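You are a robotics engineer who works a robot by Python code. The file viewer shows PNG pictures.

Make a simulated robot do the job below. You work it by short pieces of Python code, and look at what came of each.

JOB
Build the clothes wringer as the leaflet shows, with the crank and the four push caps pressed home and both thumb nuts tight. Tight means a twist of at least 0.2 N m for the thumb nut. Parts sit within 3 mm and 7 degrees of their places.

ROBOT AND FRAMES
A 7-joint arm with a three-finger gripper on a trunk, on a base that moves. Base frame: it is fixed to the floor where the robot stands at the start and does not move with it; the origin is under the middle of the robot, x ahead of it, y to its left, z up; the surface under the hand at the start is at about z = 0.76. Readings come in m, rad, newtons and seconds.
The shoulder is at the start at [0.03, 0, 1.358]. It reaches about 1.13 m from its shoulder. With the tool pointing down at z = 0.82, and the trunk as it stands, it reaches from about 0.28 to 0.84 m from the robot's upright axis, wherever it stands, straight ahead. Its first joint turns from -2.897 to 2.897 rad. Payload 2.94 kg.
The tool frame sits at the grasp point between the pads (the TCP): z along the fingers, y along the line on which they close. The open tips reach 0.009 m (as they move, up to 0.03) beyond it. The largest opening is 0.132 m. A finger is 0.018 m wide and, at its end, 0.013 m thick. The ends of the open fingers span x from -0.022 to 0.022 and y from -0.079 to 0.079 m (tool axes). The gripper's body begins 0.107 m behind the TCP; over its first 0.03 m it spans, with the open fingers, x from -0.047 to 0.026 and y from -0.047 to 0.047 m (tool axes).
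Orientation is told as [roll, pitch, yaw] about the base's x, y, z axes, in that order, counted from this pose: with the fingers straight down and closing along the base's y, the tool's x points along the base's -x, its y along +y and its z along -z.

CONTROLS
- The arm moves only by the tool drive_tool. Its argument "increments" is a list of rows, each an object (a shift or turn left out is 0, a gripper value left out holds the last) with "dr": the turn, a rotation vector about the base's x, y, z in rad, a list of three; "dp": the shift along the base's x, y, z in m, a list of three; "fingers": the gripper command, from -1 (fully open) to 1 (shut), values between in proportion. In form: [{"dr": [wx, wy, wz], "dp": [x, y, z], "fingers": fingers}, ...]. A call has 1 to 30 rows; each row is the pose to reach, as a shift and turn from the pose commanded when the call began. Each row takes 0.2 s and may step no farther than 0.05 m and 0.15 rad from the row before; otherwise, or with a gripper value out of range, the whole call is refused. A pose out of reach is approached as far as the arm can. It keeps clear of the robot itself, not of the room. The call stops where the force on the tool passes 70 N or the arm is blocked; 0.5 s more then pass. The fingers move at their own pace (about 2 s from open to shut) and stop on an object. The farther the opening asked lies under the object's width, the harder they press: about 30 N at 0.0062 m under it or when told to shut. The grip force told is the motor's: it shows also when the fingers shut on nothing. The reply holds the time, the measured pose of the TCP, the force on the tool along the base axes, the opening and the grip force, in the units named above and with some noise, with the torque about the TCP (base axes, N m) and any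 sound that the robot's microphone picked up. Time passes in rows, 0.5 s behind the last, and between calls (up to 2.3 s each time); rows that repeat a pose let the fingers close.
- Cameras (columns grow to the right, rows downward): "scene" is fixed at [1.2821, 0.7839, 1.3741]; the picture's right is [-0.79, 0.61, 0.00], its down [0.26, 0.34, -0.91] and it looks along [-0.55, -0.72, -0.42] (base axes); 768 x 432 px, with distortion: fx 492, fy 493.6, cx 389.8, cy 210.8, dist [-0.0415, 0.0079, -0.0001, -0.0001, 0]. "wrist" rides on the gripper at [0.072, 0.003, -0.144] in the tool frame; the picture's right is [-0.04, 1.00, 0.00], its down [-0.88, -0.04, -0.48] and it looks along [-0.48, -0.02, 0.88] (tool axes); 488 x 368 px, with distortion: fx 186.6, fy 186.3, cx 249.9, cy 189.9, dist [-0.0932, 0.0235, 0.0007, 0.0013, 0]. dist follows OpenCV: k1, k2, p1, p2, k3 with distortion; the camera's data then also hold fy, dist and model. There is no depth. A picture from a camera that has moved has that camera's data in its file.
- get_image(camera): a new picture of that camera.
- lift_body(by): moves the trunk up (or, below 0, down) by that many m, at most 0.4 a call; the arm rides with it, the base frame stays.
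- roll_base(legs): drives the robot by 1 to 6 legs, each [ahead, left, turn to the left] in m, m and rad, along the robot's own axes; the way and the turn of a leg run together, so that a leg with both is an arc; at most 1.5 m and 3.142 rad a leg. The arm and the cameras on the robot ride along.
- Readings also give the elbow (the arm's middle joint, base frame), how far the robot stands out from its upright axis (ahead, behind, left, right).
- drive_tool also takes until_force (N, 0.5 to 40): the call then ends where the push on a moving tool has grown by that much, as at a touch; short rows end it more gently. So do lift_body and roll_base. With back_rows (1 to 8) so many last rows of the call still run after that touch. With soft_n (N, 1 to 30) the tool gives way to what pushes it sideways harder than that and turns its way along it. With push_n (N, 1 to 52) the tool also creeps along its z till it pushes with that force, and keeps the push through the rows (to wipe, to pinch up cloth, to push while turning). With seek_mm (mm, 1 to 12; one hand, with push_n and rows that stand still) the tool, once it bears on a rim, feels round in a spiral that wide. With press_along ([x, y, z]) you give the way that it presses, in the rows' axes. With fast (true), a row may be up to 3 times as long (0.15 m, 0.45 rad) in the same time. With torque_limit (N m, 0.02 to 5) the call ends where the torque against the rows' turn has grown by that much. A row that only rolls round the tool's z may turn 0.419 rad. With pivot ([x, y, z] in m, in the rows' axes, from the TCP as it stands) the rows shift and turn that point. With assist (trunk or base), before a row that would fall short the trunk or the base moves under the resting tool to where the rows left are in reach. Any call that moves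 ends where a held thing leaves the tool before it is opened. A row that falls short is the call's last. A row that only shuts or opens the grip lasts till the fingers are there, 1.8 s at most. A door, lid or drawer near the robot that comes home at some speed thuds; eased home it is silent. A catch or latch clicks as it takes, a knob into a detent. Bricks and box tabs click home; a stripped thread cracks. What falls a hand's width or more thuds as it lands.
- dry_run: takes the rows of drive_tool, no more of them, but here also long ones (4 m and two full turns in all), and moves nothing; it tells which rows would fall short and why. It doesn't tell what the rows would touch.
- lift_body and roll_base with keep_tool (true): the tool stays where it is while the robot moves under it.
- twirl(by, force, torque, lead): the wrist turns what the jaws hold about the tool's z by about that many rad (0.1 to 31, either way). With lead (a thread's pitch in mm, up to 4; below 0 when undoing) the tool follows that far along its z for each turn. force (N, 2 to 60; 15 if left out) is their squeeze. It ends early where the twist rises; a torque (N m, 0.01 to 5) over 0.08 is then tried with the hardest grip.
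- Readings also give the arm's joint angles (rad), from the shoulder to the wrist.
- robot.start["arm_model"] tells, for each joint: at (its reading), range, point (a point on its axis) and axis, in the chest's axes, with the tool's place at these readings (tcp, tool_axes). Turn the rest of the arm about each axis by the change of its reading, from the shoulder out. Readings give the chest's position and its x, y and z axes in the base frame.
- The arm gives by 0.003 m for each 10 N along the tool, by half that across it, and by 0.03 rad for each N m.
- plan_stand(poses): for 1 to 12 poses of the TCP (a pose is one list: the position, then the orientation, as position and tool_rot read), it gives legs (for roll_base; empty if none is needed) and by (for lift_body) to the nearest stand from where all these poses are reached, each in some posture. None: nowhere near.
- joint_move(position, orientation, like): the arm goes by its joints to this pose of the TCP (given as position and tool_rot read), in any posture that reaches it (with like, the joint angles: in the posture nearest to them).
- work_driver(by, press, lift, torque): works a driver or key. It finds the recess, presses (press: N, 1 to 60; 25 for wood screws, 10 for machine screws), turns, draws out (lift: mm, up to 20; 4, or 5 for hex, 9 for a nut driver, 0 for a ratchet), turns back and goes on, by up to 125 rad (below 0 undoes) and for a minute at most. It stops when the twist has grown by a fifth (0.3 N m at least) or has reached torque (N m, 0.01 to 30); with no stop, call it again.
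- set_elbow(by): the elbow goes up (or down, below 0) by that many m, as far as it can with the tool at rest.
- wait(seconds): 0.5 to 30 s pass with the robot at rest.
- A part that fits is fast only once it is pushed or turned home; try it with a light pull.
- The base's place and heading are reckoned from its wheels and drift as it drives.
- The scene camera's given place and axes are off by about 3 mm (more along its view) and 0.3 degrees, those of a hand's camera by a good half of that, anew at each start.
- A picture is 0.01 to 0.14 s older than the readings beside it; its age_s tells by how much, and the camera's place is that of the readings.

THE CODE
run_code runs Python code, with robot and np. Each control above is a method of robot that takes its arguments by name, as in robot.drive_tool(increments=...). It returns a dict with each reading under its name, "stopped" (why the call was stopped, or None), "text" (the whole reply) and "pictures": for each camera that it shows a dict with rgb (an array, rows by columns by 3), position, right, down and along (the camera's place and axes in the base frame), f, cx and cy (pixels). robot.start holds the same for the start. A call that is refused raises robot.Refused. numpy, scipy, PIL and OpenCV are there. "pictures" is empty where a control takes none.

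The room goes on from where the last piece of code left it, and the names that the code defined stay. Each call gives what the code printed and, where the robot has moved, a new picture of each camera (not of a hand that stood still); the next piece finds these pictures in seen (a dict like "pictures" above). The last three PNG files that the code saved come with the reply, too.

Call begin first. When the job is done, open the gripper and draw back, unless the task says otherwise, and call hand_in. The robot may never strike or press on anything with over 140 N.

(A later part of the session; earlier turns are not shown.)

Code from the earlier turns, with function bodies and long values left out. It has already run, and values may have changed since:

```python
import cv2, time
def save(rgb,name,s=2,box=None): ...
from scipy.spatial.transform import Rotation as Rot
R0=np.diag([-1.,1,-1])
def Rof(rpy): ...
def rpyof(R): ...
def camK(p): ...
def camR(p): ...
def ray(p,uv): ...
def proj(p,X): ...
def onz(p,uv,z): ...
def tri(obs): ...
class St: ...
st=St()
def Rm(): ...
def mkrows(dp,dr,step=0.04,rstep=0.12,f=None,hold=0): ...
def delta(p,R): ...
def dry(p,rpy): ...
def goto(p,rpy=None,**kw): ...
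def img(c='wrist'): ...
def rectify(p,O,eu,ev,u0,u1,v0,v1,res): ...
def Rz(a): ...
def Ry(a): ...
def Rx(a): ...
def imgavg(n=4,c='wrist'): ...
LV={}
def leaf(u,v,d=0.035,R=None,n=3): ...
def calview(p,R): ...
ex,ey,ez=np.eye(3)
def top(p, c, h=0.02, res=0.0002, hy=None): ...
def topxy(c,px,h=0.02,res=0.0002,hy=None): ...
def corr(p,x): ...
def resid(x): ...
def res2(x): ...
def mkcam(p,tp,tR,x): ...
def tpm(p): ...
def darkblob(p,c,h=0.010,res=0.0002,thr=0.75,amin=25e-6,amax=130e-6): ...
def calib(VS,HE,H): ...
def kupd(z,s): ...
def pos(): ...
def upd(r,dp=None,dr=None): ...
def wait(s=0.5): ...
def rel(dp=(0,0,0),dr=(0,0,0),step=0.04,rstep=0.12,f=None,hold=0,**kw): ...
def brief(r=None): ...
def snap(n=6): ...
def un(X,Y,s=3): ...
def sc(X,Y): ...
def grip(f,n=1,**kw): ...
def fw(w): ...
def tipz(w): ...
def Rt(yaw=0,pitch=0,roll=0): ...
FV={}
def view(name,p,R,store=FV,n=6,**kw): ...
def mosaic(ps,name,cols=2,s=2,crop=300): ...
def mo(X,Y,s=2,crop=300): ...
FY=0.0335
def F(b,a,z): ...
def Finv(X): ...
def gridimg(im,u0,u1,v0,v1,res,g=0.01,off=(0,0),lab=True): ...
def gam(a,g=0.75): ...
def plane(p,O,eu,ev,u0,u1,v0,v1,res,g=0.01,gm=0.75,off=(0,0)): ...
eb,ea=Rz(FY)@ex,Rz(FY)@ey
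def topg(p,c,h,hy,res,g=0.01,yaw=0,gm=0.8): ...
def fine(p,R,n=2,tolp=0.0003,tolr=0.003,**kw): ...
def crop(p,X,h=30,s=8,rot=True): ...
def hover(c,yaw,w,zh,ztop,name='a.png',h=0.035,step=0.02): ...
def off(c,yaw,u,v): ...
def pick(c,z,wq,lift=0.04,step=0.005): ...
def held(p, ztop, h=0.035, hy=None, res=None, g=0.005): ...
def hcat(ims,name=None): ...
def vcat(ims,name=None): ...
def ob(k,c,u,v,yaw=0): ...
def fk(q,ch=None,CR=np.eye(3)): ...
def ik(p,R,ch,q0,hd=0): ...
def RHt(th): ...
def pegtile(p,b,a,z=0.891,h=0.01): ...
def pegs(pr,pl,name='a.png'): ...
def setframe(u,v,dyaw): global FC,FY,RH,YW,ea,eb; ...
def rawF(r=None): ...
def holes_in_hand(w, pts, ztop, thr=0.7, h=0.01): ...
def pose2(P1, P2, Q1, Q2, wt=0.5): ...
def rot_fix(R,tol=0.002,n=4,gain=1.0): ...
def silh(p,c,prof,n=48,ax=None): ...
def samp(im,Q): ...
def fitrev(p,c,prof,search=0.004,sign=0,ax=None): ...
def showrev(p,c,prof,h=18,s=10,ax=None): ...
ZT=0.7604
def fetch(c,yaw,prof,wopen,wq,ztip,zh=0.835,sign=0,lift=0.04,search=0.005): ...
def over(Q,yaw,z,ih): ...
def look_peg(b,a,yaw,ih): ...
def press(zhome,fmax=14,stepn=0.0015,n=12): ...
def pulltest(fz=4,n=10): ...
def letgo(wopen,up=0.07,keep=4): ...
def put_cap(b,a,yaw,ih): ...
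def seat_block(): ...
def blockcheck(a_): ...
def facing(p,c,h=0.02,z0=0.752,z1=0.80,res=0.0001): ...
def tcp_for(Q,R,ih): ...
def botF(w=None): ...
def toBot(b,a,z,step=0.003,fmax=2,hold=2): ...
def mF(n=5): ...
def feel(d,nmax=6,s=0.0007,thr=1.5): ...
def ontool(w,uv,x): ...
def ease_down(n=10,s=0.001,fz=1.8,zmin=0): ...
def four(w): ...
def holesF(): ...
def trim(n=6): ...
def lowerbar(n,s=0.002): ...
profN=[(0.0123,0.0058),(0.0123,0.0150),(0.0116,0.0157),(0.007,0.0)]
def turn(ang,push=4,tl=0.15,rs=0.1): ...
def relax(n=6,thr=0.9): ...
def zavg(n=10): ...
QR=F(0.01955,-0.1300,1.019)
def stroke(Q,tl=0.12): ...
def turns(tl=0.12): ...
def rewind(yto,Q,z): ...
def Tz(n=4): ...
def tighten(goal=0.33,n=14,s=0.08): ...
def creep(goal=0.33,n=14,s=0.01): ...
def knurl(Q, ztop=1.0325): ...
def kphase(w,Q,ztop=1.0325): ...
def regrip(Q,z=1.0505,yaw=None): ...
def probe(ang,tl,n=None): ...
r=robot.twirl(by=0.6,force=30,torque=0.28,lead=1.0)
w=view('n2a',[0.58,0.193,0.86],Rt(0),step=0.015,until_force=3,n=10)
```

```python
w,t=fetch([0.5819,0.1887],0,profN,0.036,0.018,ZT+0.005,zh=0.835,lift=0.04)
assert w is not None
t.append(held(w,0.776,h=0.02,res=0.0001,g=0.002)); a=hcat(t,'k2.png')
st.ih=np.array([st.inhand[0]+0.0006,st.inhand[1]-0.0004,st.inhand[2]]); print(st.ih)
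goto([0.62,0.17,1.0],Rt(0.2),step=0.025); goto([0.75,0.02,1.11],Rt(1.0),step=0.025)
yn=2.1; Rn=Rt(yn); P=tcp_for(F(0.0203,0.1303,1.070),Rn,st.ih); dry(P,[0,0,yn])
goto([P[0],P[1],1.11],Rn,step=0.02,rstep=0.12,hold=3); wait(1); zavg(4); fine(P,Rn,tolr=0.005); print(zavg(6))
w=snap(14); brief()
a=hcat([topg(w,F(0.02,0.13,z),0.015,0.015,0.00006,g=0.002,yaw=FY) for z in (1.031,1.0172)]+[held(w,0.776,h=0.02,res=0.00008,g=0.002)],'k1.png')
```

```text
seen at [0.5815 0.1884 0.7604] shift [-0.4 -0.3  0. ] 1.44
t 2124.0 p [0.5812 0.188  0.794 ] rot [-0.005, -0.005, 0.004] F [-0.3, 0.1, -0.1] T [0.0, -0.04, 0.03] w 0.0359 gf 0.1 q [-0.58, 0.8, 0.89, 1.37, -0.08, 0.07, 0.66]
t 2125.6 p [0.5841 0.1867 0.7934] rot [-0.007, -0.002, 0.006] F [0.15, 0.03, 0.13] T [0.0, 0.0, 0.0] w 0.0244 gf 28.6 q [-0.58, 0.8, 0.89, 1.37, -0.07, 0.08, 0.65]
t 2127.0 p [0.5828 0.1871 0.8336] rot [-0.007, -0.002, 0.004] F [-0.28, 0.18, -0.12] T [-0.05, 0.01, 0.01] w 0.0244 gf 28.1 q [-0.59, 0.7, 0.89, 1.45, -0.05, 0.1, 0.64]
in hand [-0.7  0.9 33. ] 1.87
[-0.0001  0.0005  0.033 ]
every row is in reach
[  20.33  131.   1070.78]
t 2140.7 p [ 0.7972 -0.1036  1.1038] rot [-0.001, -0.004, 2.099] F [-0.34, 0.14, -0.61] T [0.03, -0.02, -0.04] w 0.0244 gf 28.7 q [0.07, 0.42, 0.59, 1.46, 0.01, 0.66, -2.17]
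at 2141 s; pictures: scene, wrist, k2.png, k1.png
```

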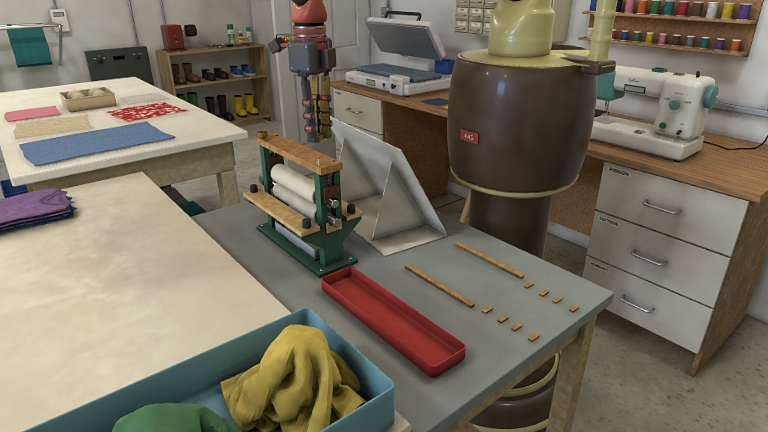

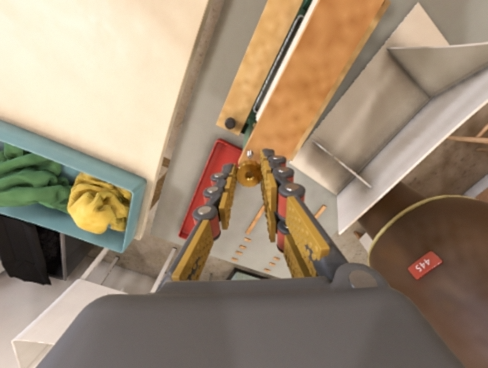

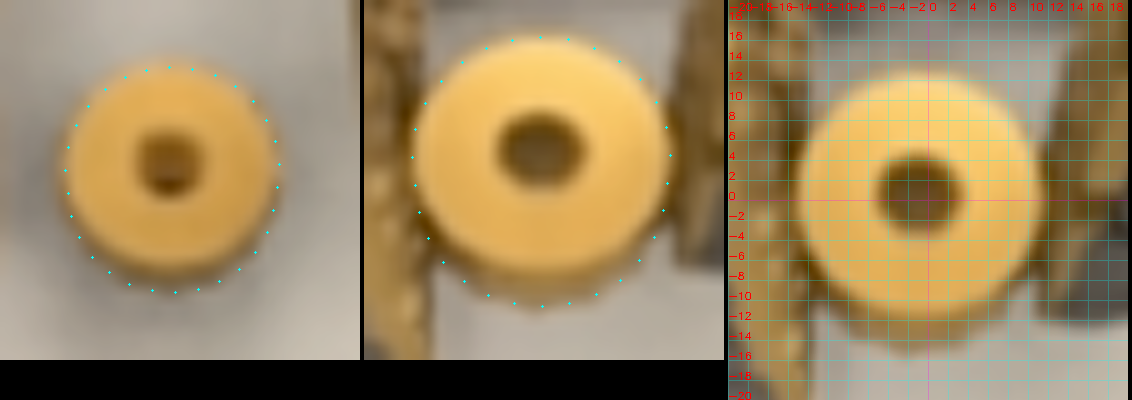

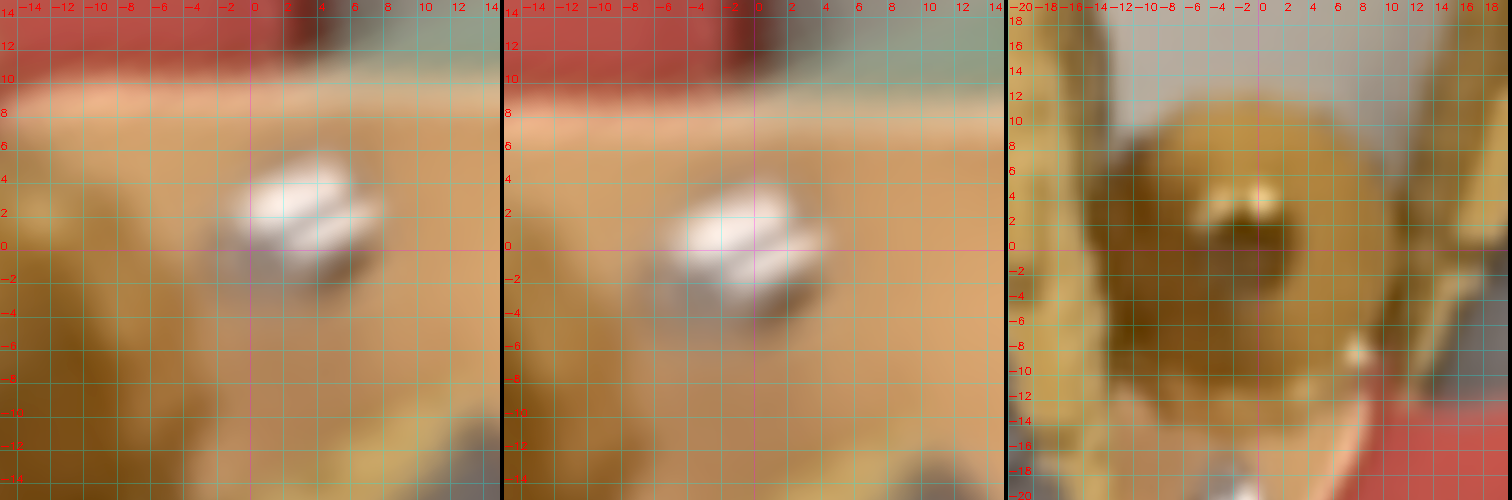

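```python
toBot(0.0201,0.1302,1.036,step=0.005,hold=3); print(zavg(8))
toBot(0.0201,0.1302,1.034,step=0.002,hold=3)
def ease_down(n=10,s=0.001,fz=1.8,zmin=0,zstop=None):
    for i in range(n):
        f_=rawF().copy(); lat=np.array([f_[0],f_[1],0]); m=np.linalg.norm(lat)
        if zstop is not None and f_[2]>fz and botF()[2]<zstop: break
        if m>0.8: d=lat/m*min(0.0007,0.00025*m+0.0001)
        elif f_[2]>fz or botF()[2]<zmin: break
        else: d=np.array([0,0,-s])
        r=rel(d,step=0.001,hold=5); print(botF().round(1),rawF().round(1),r['gripper_width'],r.get('heard',''))
        if np.linalg.norm(rawF())>5: break
ease_down(24,fz=2.0,zmin=1016,zstop=1023)
s=imgavg(10,'scene'); w=snap(10)
a=hcat([crop(s,F(0.02,0.13,1.03),h=18,s=14,rot=False),held(w,0.776,h=0.02,res=0.00008,g=0.002)],'k1.png')
```

```text
[  19.9  130.  1035.9] [-0.  -0.2 -0.8] None 0.0244
[  19.46  129.63 1035.59]
[  20.2  130.3 1034. ] [-0.1 -0.1 -0.3] None 0.0244
[  20.5  130.5 1033. ] [-0.3  0.1 -0.4] 0.0244 
[  20.7  130.4 1032. ] [-0.   0.2 -0.3] 0.0244 
[  20.4  130.6 1031.1] [-0.2  0.  -0.3] 0.0244 
[  20.7  130.4 1029.9] [-0.3 -0.3 -0.3] 0.0244 
[  21.   130.3 1028.9] [ 0.  -0.2 -0.4] 0.0244 
[  20.8  130.3 1028.1] [-0.4 -0.9 -0.4] 0.0244 
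[  20.5  130.2 1028.3] [-0.9 -0.7 -0.8] 0.0244 
[  20.5  130.3 1028.3] [-0.1  0.2 -0.4] 0.0244 
[  20.6  130.2 1027. ] [ 0.2  0.  -0.6] 0.0244 
[  20.7  130.1 1025.3] [-0.  -0.2 -0.6] 0.0244 
[  20.6  130.1 1024.5] [-0.2  0.1 -0.4] 0.0244 
[  20.4  130.  1023.6] [ 0.2 -0.8 -0.4] 0.0244 
[  20.6  129.6 1023.7] [-0.   0.4 -0.3] 0.0244 
[  18.6  129.  1021. ] [ 0.2  0.1 -0.1] 0.0244 
[  19.2  129.4 1021.2] [-1.8  0.1  0.2] 0.0244 
[  19.   129.6 1021.6] [-0.9 -0.9  1.8] 0.0244 
[  19.   129.4 1021.8] [2.  0.6 1.8] 0.0244 
[  19.6  129.6 1021.9] [-0.4  0.6  2.1] 0.0244
at 2171 s; pictures: scene, wrist, k1.png
```

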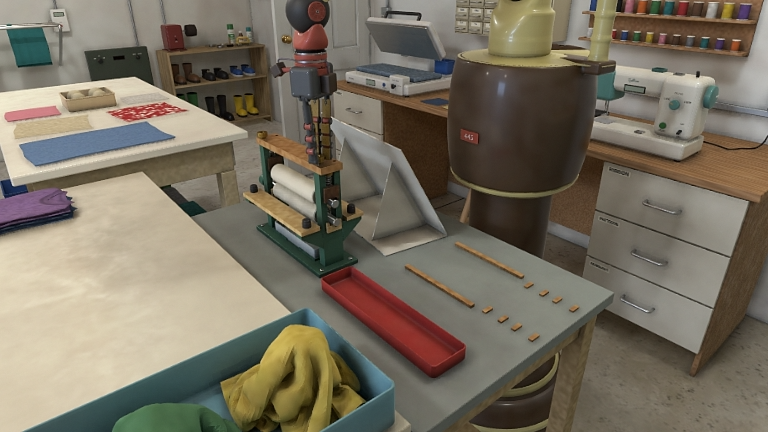

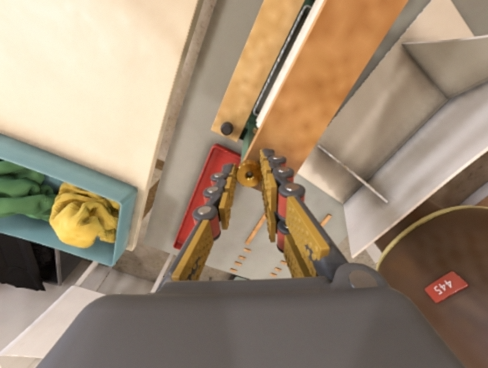

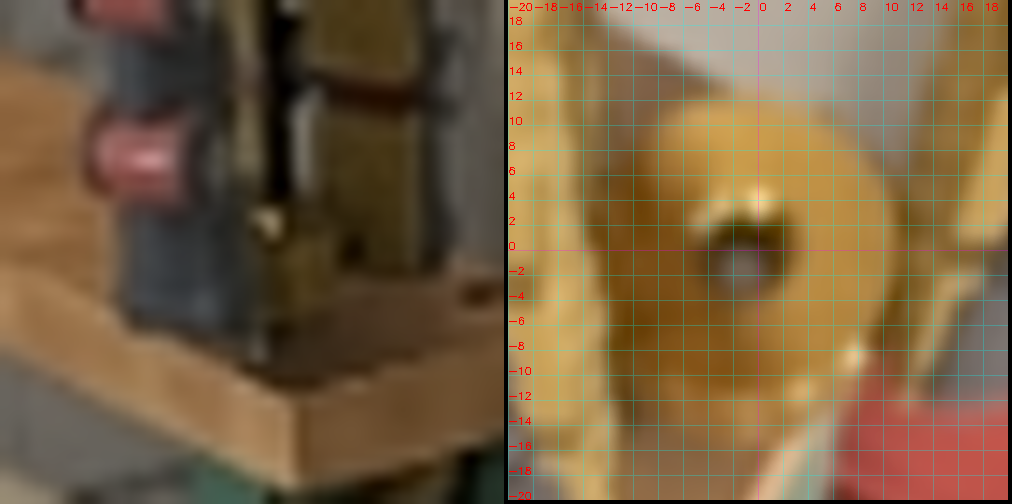

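```python
done=turns(); relax(3,1.2); print(zavg(6))
n=0
for i in range(6):
    r=rel([0,0,0.0007],step=0.001,hold=4); n+=1; print(botF().round(1),rawF().round(1))
    if rawF()[2]<-3.5: break
rel([0,0,-0.0007*n+0.0005],step=0.001,hold=5); print(botF().round(1),rawF().round(1))
```

```text
1.301 [  19.7  129.4 1022. ] [-2.8  0.6  2.2] [0.02, 0.01, -0.01] 0.0244 -1.37 []
0.499 [  20.4  130.6 1021.3] [-3.4  0.3  2.5] [0.0, 0.02, 0.01] 0.0244 -0.56 []
-0.296 [  20.1  130.7 1021.1] [-3.6  0.3  2.3] [0.06, 0.06, 0.01] 0.0244 0.24 []
-1.093 [  20.5  130.5 1021.2] [-3.2  0.7  1.5] [-0.06, 0.12, 0.02] 0.0244 1.03 []
-1.901 [  20.7  130.8 1020.9] [-3.3  2.9  2.3] [0.09, 0.12, 0.03] 0.0244 1.82 []
-2.696 [  20.2  130.3 1021.2] [-1.4  2.4  2.1] [0.04, 0.01, 0.01] 0.0244 2.62 []
relaxed [0.5 0.9 1.6] [  19.8  130.6 1021.2]
[  20.22  130.4  1021.2 ]
[  20.2  130.4 1021.7] [ 3.1  0.8 -0.9]
[  20.2  130.4 1022.1] [ 3.8  0.9 -3.4]
[  20.2  130.4 1022.4] [ 4.1  0.8 -3.5]
[  20.2  130.4 1022.6] [ 4.5  0.7 -5.7]
[  20.2  130.3 1020.5] [ 2.5 -0.7 -0.8]
at 2209 s; pictures: scene, wrist
```

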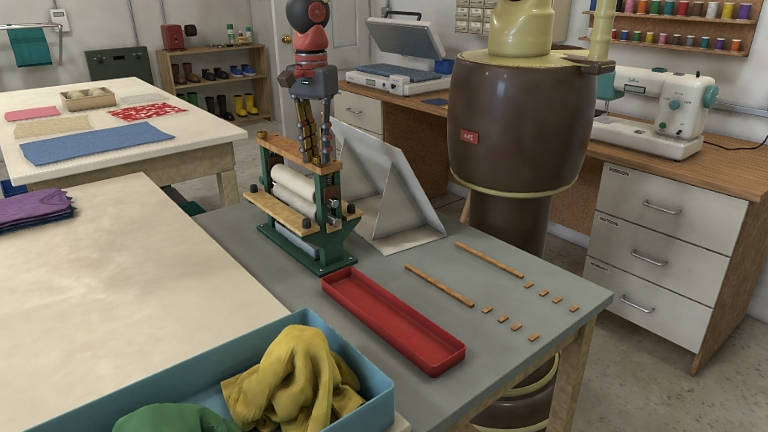

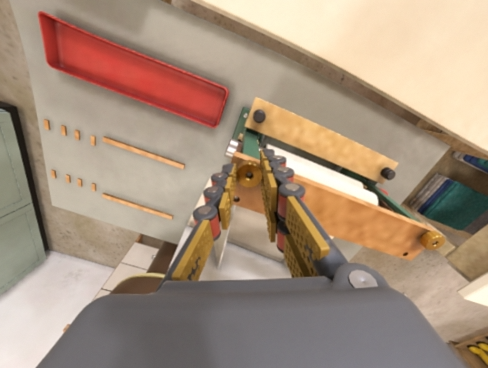

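```python
QLs=F(0.0203,0.1303,1.02)
grip(fw(0.036),3); rel([0,0,0],[0,0,st.r['joint angles'][6]+0.6],rstep=0.25,hold=3); wait(1); zavg(5)
R=Rt(st.r['tool_rot'][2]); P=np.array([QLs[0],QLs[1],1.0535])-R@np.array([0,0.0003,0]); rel(P-pos(),Rot.from_matrix(R@Rm().T).as_rotvec(),hold=3); print(zavg(5)); brief()
r=robot.twirl(by=14,force=15,torque=0.3,lead=1.0); upd(r); print(r['text'])
```

```text
[  20.5   129.67 1018.1 ]
t 2220.2 p [ 0.7972 -0.1053  1.0511] rot [-0.003, 0.006, 0.517] F [0.38, -0.31, 0.06] T [0.01, 0.01, -0.05] w 0.0361 gf 0.1 q [0.07, 0.5, 0.62, 1.43, -0.0, 0.59, -0.58]
clock: 2268.1
position: [0.7974, -0.1051, 1.0488]
tool_rot: [-0.017, -0.007, -0.906]
wrist_force: [0.5, 0.7, 1.2]
mean force: [-0.7, 0.19, -0.25]
wrist_torque: [0.02, 0.01, -0.03]
gripper_width: 0.0367
gripper_force: 0.1
joint angles: [0.065, 0.504, 0.627, 1.421, -0.026, 0.592, 0.866]
elbow: [0.5281, -0.0844, 1.641]
trunk travel left (down, up): [-0.452, 0.088]
robot x, y, heading: [0.1743, -0.065, 0.002]
stands out: [0.682, 0.278, 0.275, 0.27]
chest position: [0.1788, -0.0636, 1.3873]
chest axes: [[1.0, 0.0013, -0.0055], [-0.0013, 1.0, -0.0006], [0.0055, 0.0006, 1.0]]
fingers rolled: 13.998
strokes: 6
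at 2268 s; pictures: scene, wrist
```

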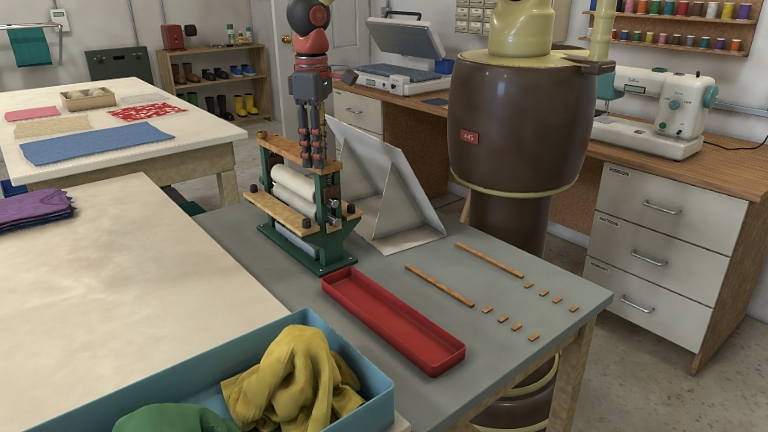

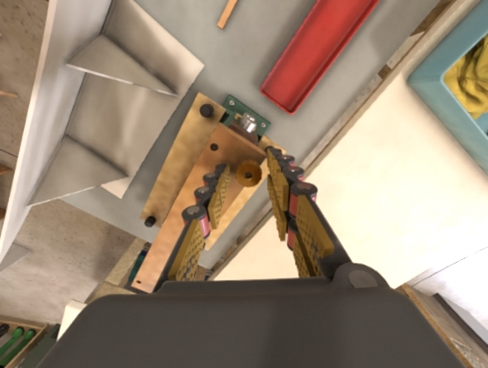

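```python
def recentre(Q,z):
    for i in range(2):
        zavg(5); R=Rt(st.r['tool_rot'][2]); P=np.array([Q[0],Q[1],z])-R@np.array([0,0.0003,0]); d=P-pos(); dr=Rot.from_matrix(R@Rm().T).as_rotvec()
        if np.linalg.norm(d)<0.0006 and np.linalg.norm(dr)<0.007: break
        rel(d,dr*0.8,hold=3)
    print(zavg(5)); brief()
recentre(QLs,1.0522)
r=robot.twirl(by=12,force=15,torque=0.3,lead=1.0); upd(r); print(r['text'])
```

```text
[  21.29  129.14 1019.66]
t 2277.5 p [ 0.7972 -0.1056  1.0527] rot [0.0, -0.004, -0.907] F [-0.37, -0.38, -0.11] T [0.0, 0.0, 0.01] w 0.0367 gf 0.1 q [0.07, 0.49, 0.63, 1.43, -0.0, 0.58, 0.84]
clock: 2330.8
position: [0.7954, -0.1039, 1.0481]
tool_rot: [0.004, 0.016, 0.233]
wrist_force: [0.0, 0.2, -0.3]
mean force: [0.15, -0.46, -0.33]
wrist_torque: [-0.04, -0.01, 0.0]
gripper_width: 0.0367
gripper_force: 0.0
joint angles: [0.07, 0.504, 0.63, 1.415, -0.002, 0.602, -0.3]
elbow: [0.5299, -0.0858, 1.6402]
trunk travel left (down, up): [-0.452, 0.088]
robot x, y, heading: [0.1743, -0.065, 0.002]
stands out: [0.684, 0.278, 0.275, 0.27]
chest position: [0.1787, -0.0636, 1.3873]
chest axes: [[1.0, 0.0013, -0.0055], [-0.0013, 1.0, -0.0006], [0.0055, 0.0006, 1.0]]
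fingers rolled: 8.081
strokes: 7
stopped: the twist at the wrist rose to the torque asked for
at 2331 s; pictures: scene, wrist
```

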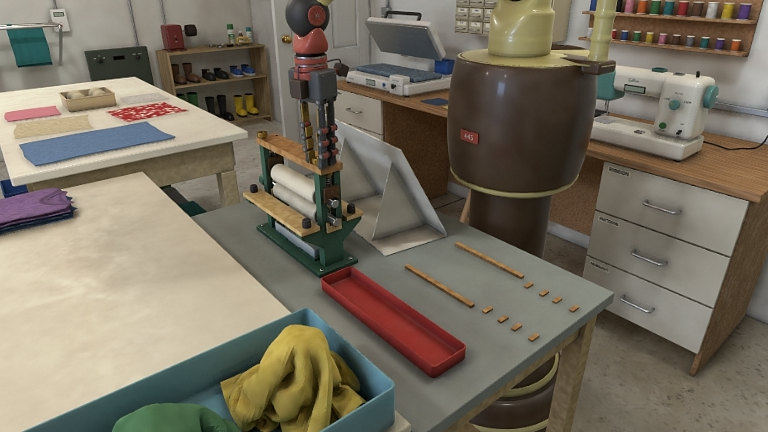

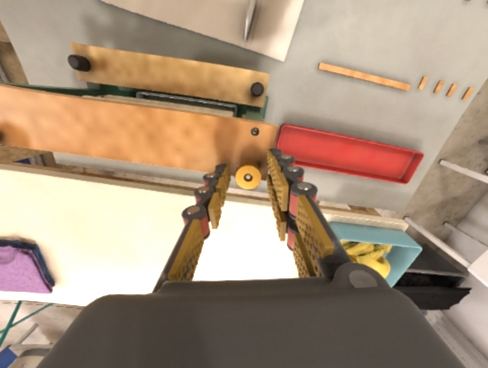

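```python
rel([0,0,0.003],step=0.002,hold=2); recentre(QLs,1.0512)
grip(1.0,4); print(rawF().round(1),st.r['gripper_width'],st.r['gripper_force']); relax(3,1.3)
for i in range(5):
    T0_=Tz(3)[2]; r=probe(0.2,max(0.1,0.33-T0_),n=16); print('   base',T0_.round(3))
    if 'heard' in r['text']: break
    if r['stopped'] and 'row' in r['stopped'] and int(r['stopped'].split('row ')[1].split(':')[0])<=5: break
    if np.abs(rawF()[:2]).max()>3: relax(2,1.5)
for s_ in (0.02,0.02):
    r=robot.drive_tool(increments=[dict(dr=[0,0,-s_])]); upd(r); print(r['tool_rot'][2],r['wrist_torque'],r.get('heard',''),[robot.wait(seconds=0.5)['wrist_torque'][2] for k in range(3)])
```

```text
[  21.43  130.43 1018.82]
t 2341.1 p [ 0.7977 -0.1048  1.0518] rot [0.002, -0.006, 0.233] F [-0.21, -0.3, -0.13] T [-0.03, 0.0, -0.01] w 0.0367 gf 0.1 q [0.07, 0.49, 0.64, 1.43, 0.0, 0.58, -0.3]
[ 0.3 -0.7 -0.1] 0.0239 29.1
relaxed [ 0.6 -1.6  0.3] [  22.   129.9 1018.4]
from T -0.04 turned 0.193 T [-0.03, -0.04, 0.2] [-0.6, -0.4, 0.0] None 
   base -0.04
from T 0.07 turned 0.194 T [0.01, -0.02, 0.21] [-0.9, -2.7, -0.7] None 
   base 0.087
from T 0.1 turned 0.2 T [-0.2, 0.09, 0.16] [-4.5, -2.1, 0.9] None 
   base 0.113
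relaxed [-0.6 -1.3 -0. ] [  20.2  128.9 1017. ]
from T -0.01 turned 0.194 T [-0.04, 0.11, 0.14] [-2.4, 0.2, 0.1] None 
   base 0.03
from T 0.07 turned 0.199 T [0.02, 0.06, 0.16] [-2.1, 0.1, -0.8] None 
   base 0.103
-0.782 [0.11, 0.07, 0.2]  [0.12, 0.09, 0.1]
-0.806 [0.05, 0.03, 0.17]  [0.1, 0.08, 0.08]
at 2392 s; pictures: scene, wrist
```

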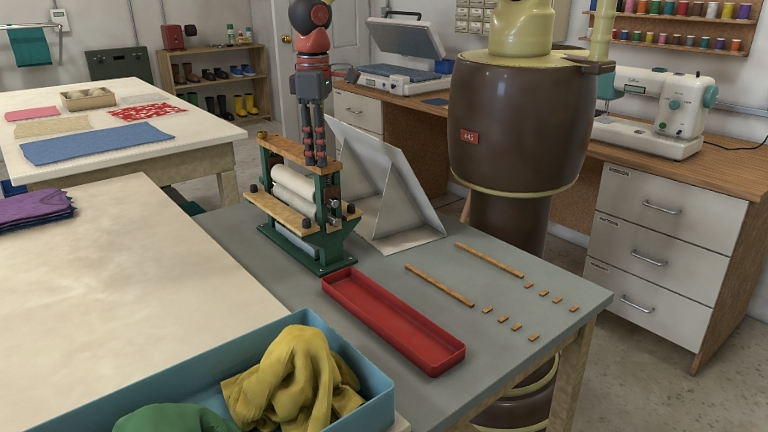

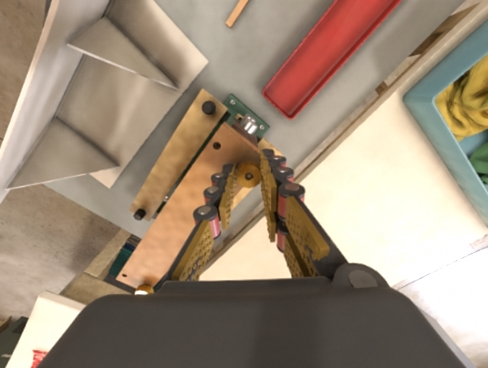

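```python
def nutimg(w):
    a=np.asarray(held(w,0.775,h=0.017,res=0.00008,g=0.05)).astype(float); 
    g=a.mean(2,keepdims=True); b=cv2.GaussianBlur(a,(0,0),30); return np.clip(128+(a-b)*3.0+(b-128)*0.5,0,255).astype(np.uint8)
t=[nutimg(snap(24))]
for i in range(2):
    r=probe(0.13,0.33,n=10); print(r['gripper_width'],r['gripper_force']); t.append(nutimg(snap(24)))
a=hcat(t,'k1.png')
```

```text
from T 0.17 turned 0.128 T [-0.01, 0.15, 0.28] [-3.4, 2.6, 1.1] None 
0.0239 29.9
from T 0.28 turned 0.121 T [0.0, 0.12, 0.33] [-2.8, 3.7, 0.0] None 
0.0239 30.3
at 2397 s; pictures: scene, wrist, k1.png
```

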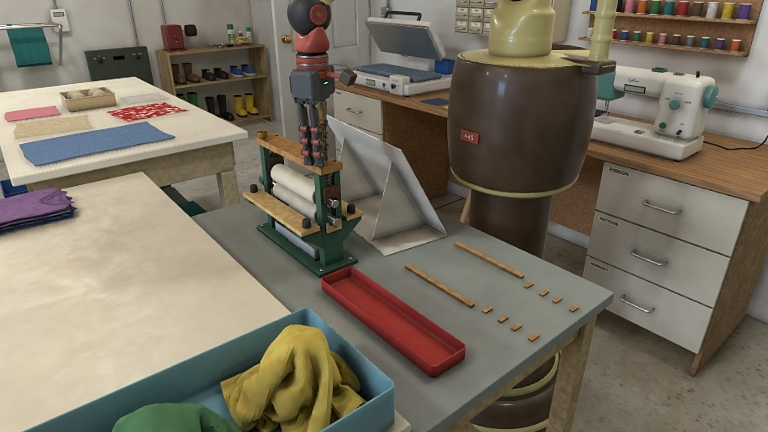

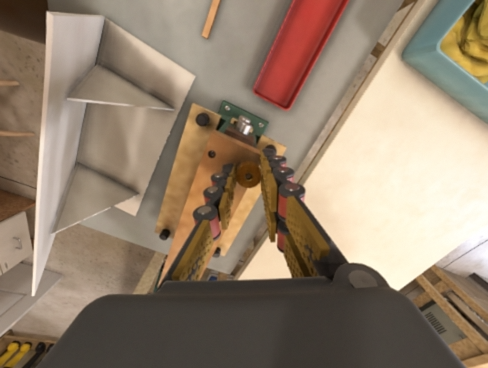

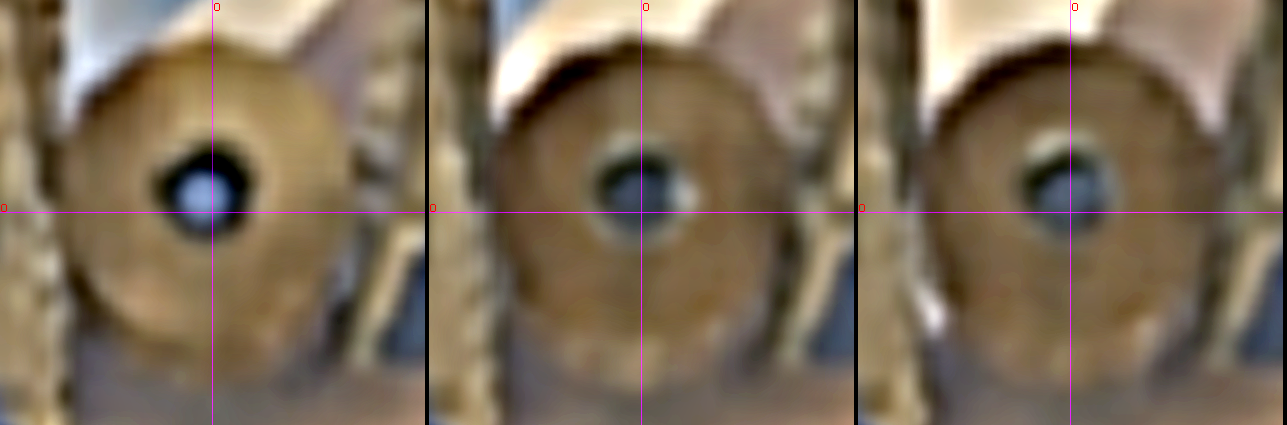

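```python
relax(3,1.3)
for i in range(3):
    rel([0,0,0],[0,0,0.003],hold=2); T0_=Tz(3)[2]; r=probe(0.10,max(0.1,0.36-T0_),n=10); print('   base',T0_.round(3),r['gripper_width'])
    if 'heard' in r['text'] or r['stopped']: break
for s_ in (0.02,0.02):
    r=robot.drive_tool(increments=[dict(dr=[0,0,-s_])]); upd(r); print(r['tool_rot'][2],r['wrist_torque'],r.get('heard',''),[robot.wait(seconds=0.5)['wrist_torque'][2] for k in range(3)])
```

```text
relaxed [ 0.2 -1.3 -0.2] [  20.4  131.3 1017. ]
from T 0.08 turned 0.021 T [0.0, -0.05, -0.03] [0.5, -0.3, 1.0] stopped in row 4: the torque grew by the amount asked; the commanded pose is now the measured one 
   base 0.1 0.0239
-1.097 [-0.02, -0.02, 0.15]  [0.13, 0.07, 0.08]
-1.109 [0.01, 0.01, 0.34]  [0.13, 0.11, 0.1]
at 2412 s; pictures: scene, wrist
```

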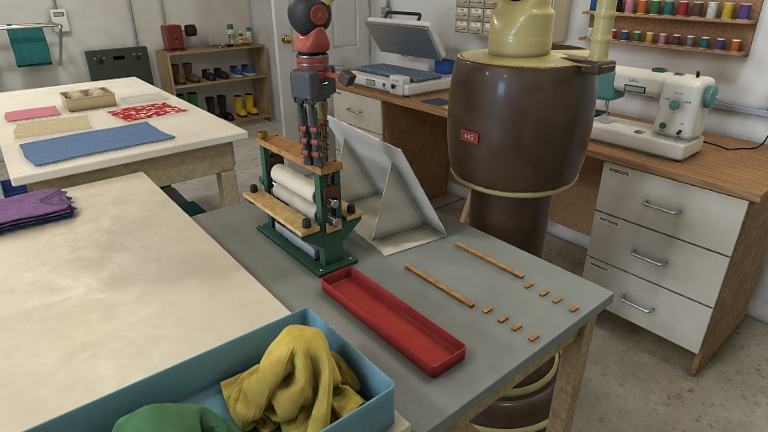

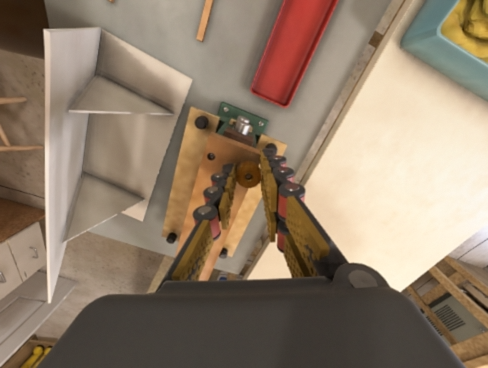

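```python
rel([0,0,0],[0,0,0.003],hold=2); grip(fw(0.038),3); rel([0,0,0.025],step=0.005,until_force=3); rel([0,0,1.09-pos()[2]],step=0.02)
goto([QR[0],QR[1],1.09],Rt(0.3),step=0.025,rstep=0.12,hold=3); wait(1); recentre(QR,1.075)
rel([0,0,1.0525-pos()[2]],step=0.004,until_force=3,hold=3); recentre(QR,1.0512)
grip(1.0,4); print(rawF().round(1),st.r['gripper_width'],st.r['gripper_force']); relax(3,1.3)
for i in range(3):
    T0_=Tz(3)[2]; r=probe(0.10,max(0.1,0.30-T0_),n=10); print('   base',T0_.round(3),r['gripper_width'])
    if 'heard' in r['text'] or r['stopped']: break
```

```text
[  20.24 -129.62 1041.5 ]
t 2430.9 p [ 0.8032 -0.3648  1.0745] rot [0.003, -0.004, 0.298] F [-0.4, 0.25, 0.16] T [-0.02, 0.0, 0.03] w 0.0382 gf 0.0 q [0.47, 0.62, 0.53, 1.24, 0.01, 0.74, -0.77]
[  20.27 -129.08 1014.7 ]
t 2442.2 p [ 0.8033 -0.3643  1.0477] rot [0.005, -0.002, 0.297] F [0.54, 0.63, 0.11] T [-0.02, 0.02, -0.01] w 0.0382 gf 0.0 q [0.47, 0.67, 0.54, 1.22, 0.01, 0.72, -0.77]
[-0.4  0.2  0.1] 0.024 30.0
relaxed [-0.8  1.   0.4] [  19.4 -129.5 1017.2]
from T 0.02 turned 0.05 T [-0.02, 0.04, -0.04] [0.8, 1.3, -0.3] stopped in row 7: the torque grew by the amount asked; the commanded pose is now the measured one 
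   base 0.0 0.024
at 2449 s; pictures: scene, wrist
```

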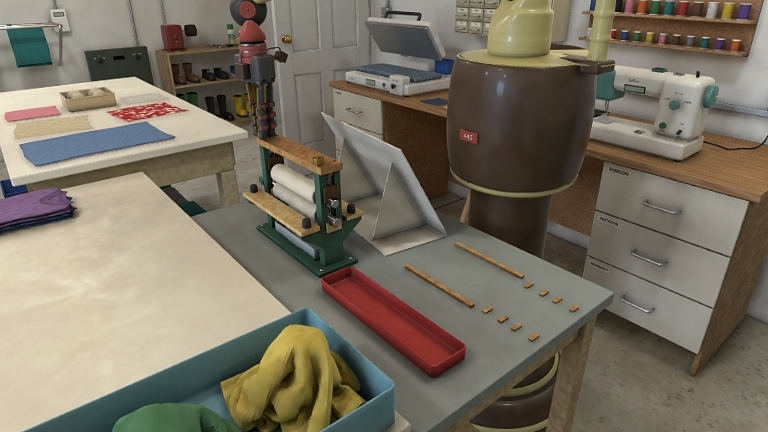

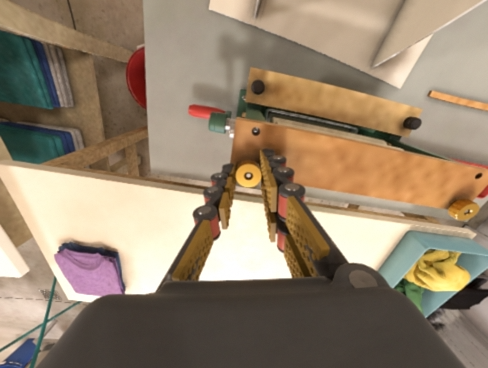

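```python
grip(fw(0.040),3); rel([0,0,0.025],step=0.005,until_force=3); rel([0,0,1.12-pos()[2]],step=0.02,hold=1); brief()
print(list(FV.keys()))
import os,glob
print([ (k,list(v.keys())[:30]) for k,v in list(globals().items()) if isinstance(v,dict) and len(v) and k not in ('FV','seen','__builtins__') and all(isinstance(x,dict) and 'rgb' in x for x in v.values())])
print(sorted(glob.glob('*.png')))
s=imgavg(16,'scene'); a=hcat([crop(s,F(0,0,0.9),h=85,s=6,rot=False)],'k1.png')
```

```text
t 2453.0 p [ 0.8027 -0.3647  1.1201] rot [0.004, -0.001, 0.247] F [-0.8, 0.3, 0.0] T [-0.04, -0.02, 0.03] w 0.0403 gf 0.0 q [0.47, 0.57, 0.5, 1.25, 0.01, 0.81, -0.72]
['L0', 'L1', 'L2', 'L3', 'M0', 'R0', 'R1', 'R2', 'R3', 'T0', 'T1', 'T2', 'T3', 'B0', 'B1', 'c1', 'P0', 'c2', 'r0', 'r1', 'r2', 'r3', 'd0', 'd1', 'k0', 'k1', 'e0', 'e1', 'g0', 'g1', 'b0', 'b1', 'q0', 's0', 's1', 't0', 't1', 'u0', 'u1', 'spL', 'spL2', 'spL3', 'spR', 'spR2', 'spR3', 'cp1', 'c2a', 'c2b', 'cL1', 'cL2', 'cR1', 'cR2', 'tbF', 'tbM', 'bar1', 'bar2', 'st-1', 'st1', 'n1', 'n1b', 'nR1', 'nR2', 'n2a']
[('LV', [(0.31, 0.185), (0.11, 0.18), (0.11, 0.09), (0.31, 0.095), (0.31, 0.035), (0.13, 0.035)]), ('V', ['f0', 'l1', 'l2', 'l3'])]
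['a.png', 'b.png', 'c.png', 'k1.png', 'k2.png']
at 2453 s; pictures: scene, wrist, k1.png
```

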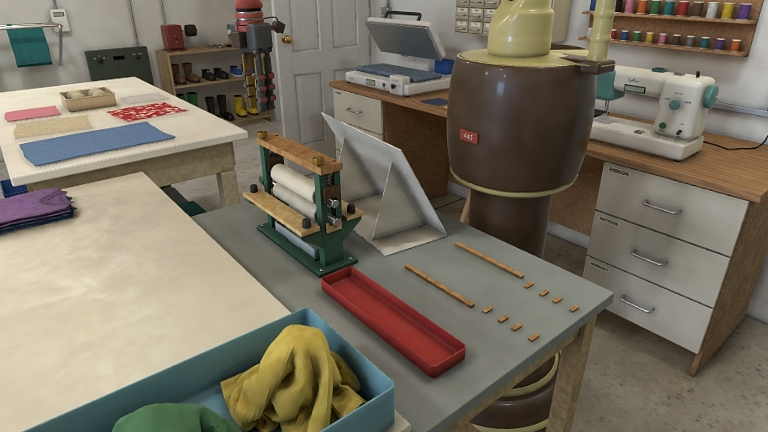

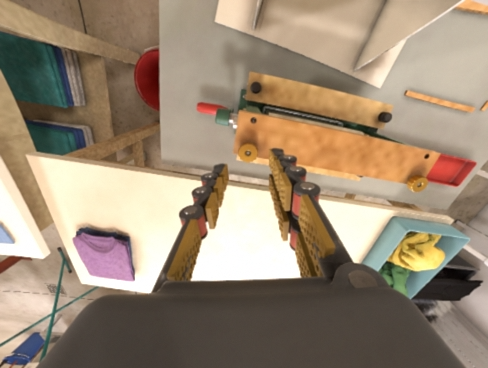

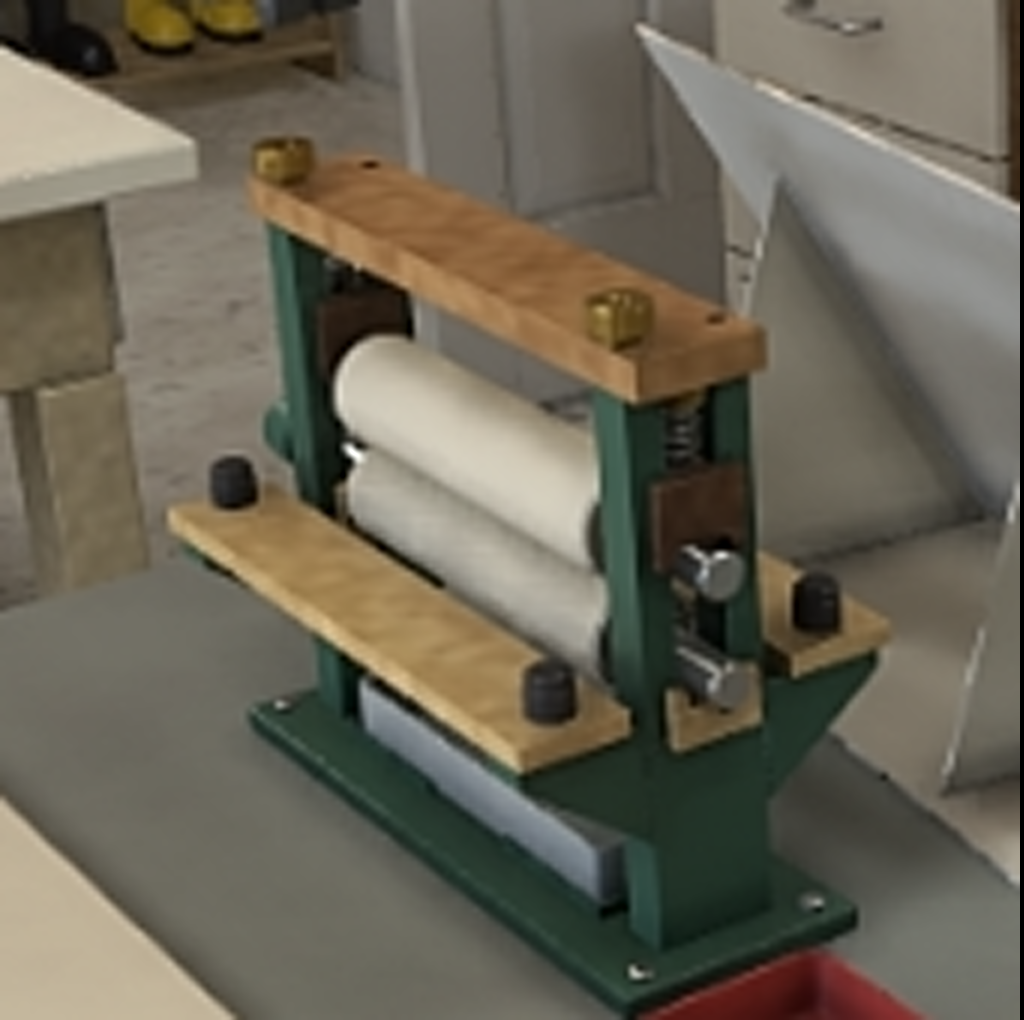

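```python
ims=[cv2.resize(LV[k]['rgb'],None,fx=1.5,fy=1.5,interpolation=cv2.INTER_CUBIC) for k in [(0.31,0.035),(0.13,0.035),(0.11,0.09),(0.31,0.095)]]
a=vcat([hcat(ims[:2]),hcat(ims[2:])],'k1.png')
```

```text
at 2453 s; pictures: k1.png
```

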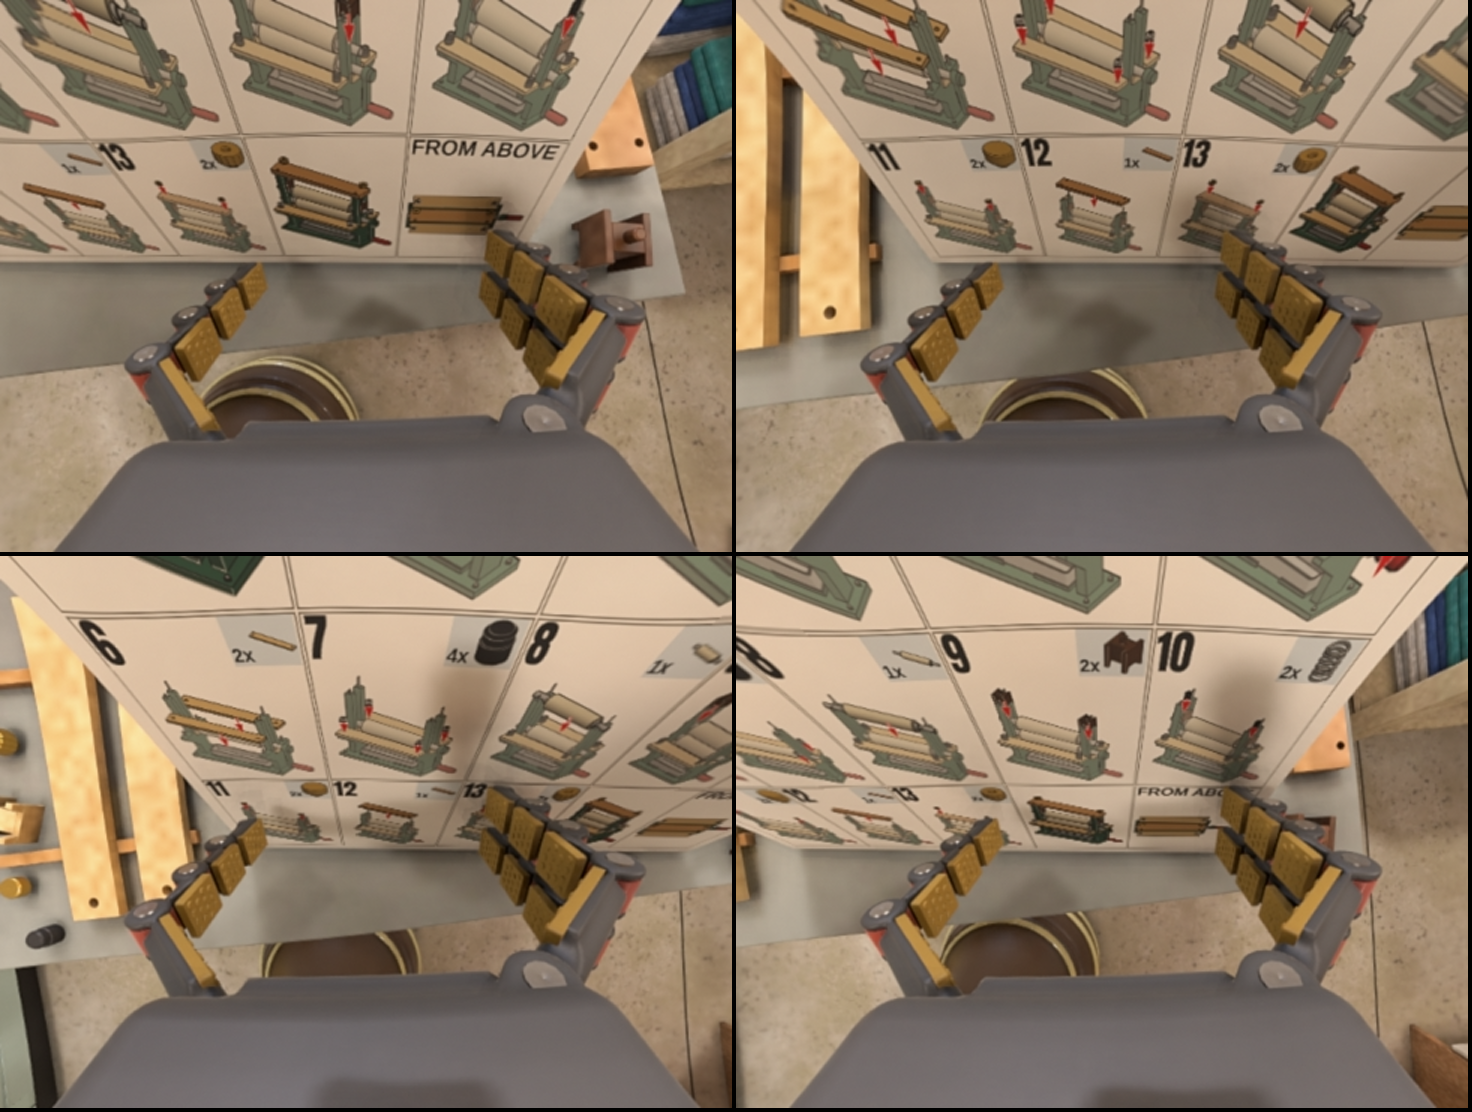

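```python
Rv=Rt(FY+np.pi/2,-0.6); Pv=F(0.0,-0.245,1.01)
goto(F(0.0,-0.26,1.12),Rt(FY+np.pi/2),step=0.02,rstep=0.12)
r=dry(Pv,Rot.from_matrix(Rv@R0.T).as_euler('xyz'))
if 'every row is in reach' in r['text']:
    w=view('endR',Pv,Rv,step=0.01,rstep=0.06,until_force=3,n=14)
    a=hcat([plane(w,F(0,-0.13,0),-eb,ez,-0.09,0.09,0.85,1.05,0.00025,g=0.02)],'k1.png')
```

```text
every row is in reach
t 2462.2 p [ 0.786  -0.4799  1.0105] rot [0.004, -0.599, 1.594] F [0.08, -0.16, -0.22] T [-0.04, -0.01, -0.01] w 0.0403 gf 0.0 q [0.77, 1.28, 0.22, 0.65, 0.41, 1.46, -2.51]
at 2462 s; pictures: scene, wrist, k1.png
```

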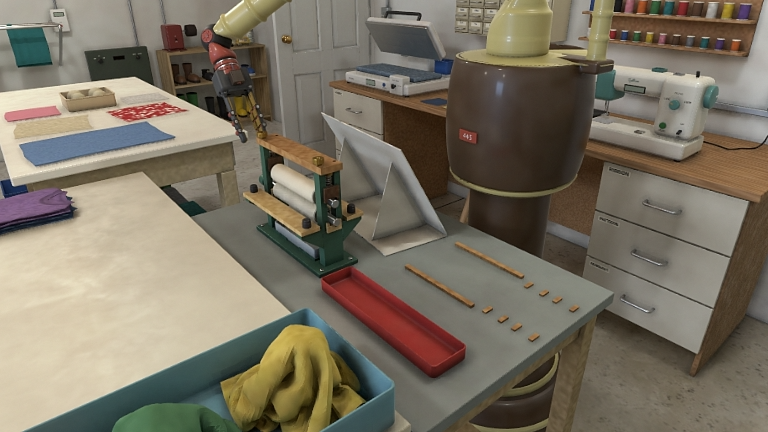

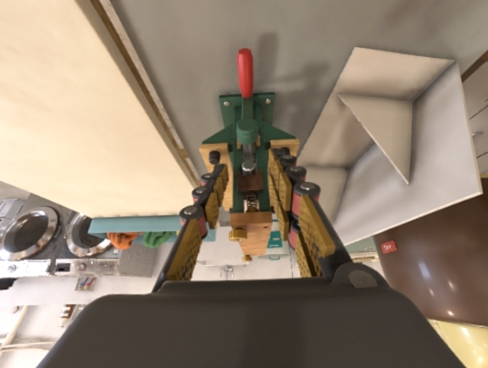

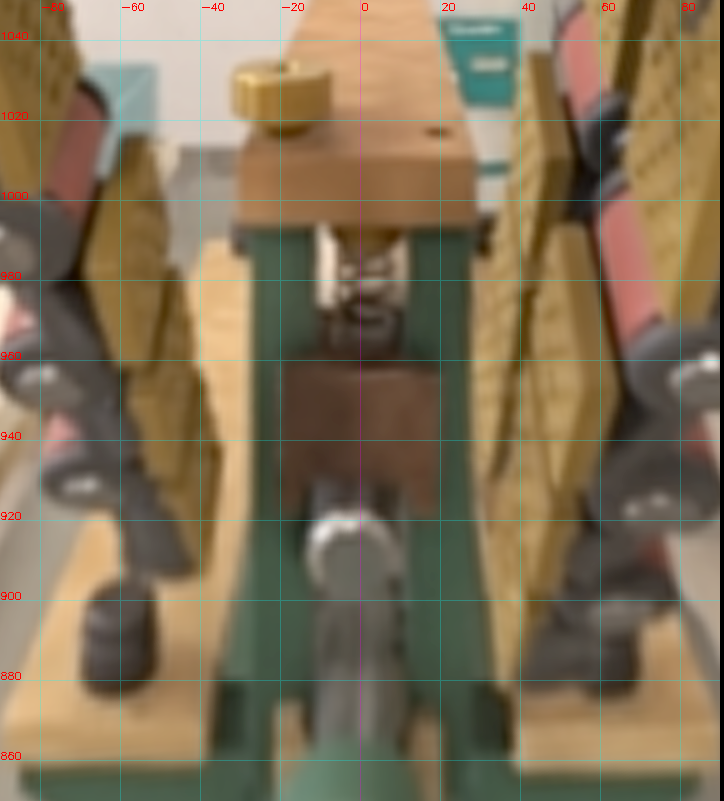

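```python
rel([0,-0.01,0.11],step=0.015,until_force=4)
goto([0.79,-0.47,1.16],Rt(0.4),step=0.02,rstep=0.1)
goto([0.80,-0.23,1.16],Rt(FY),step=0.03,hold=3); w=snap(10); brief()
t=[topg(w,F(0,-0.02,0.90),0.12,0.27,0.0005,g=0.05,yaw=FY)]
goto([0.66,0.16,1.18],Rt(0),step=0.035); grip(-1.0,3); wait(3); brief()
s=imgavg(16,'scene'); a=hcat(t,'k1.png'); a=hcat([crop(s,F(0,0,0.9),h=85,s=5,rot=False)],'k2.png')
```

```text
t 2473.4 p [ 0.8001 -0.2315  1.1601] rot [0.001, -0.003, 0.023] F [-0.1, 0.21, -0.13] T [0.01, 0.02, -0.02] w 0.0403 gf 0.0 q [0.28, 0.42, 0.5, 1.44, 0.0, 0.78, -0.3]
t 2482.1 p [0.6603 0.1603 1.181 ] rot [-0.003, 0.01, 0.006] F [0.01, -0.01, -0.09] T [0.0, 0.0, 0.01] w 0.1322 gf 0.1 q [-0.45, 0.16, 0.58, 1.73, 0.0, 0.68, 0.45]
at 2482 s; pictures: scene, wrist, k1.png, k2.png
```

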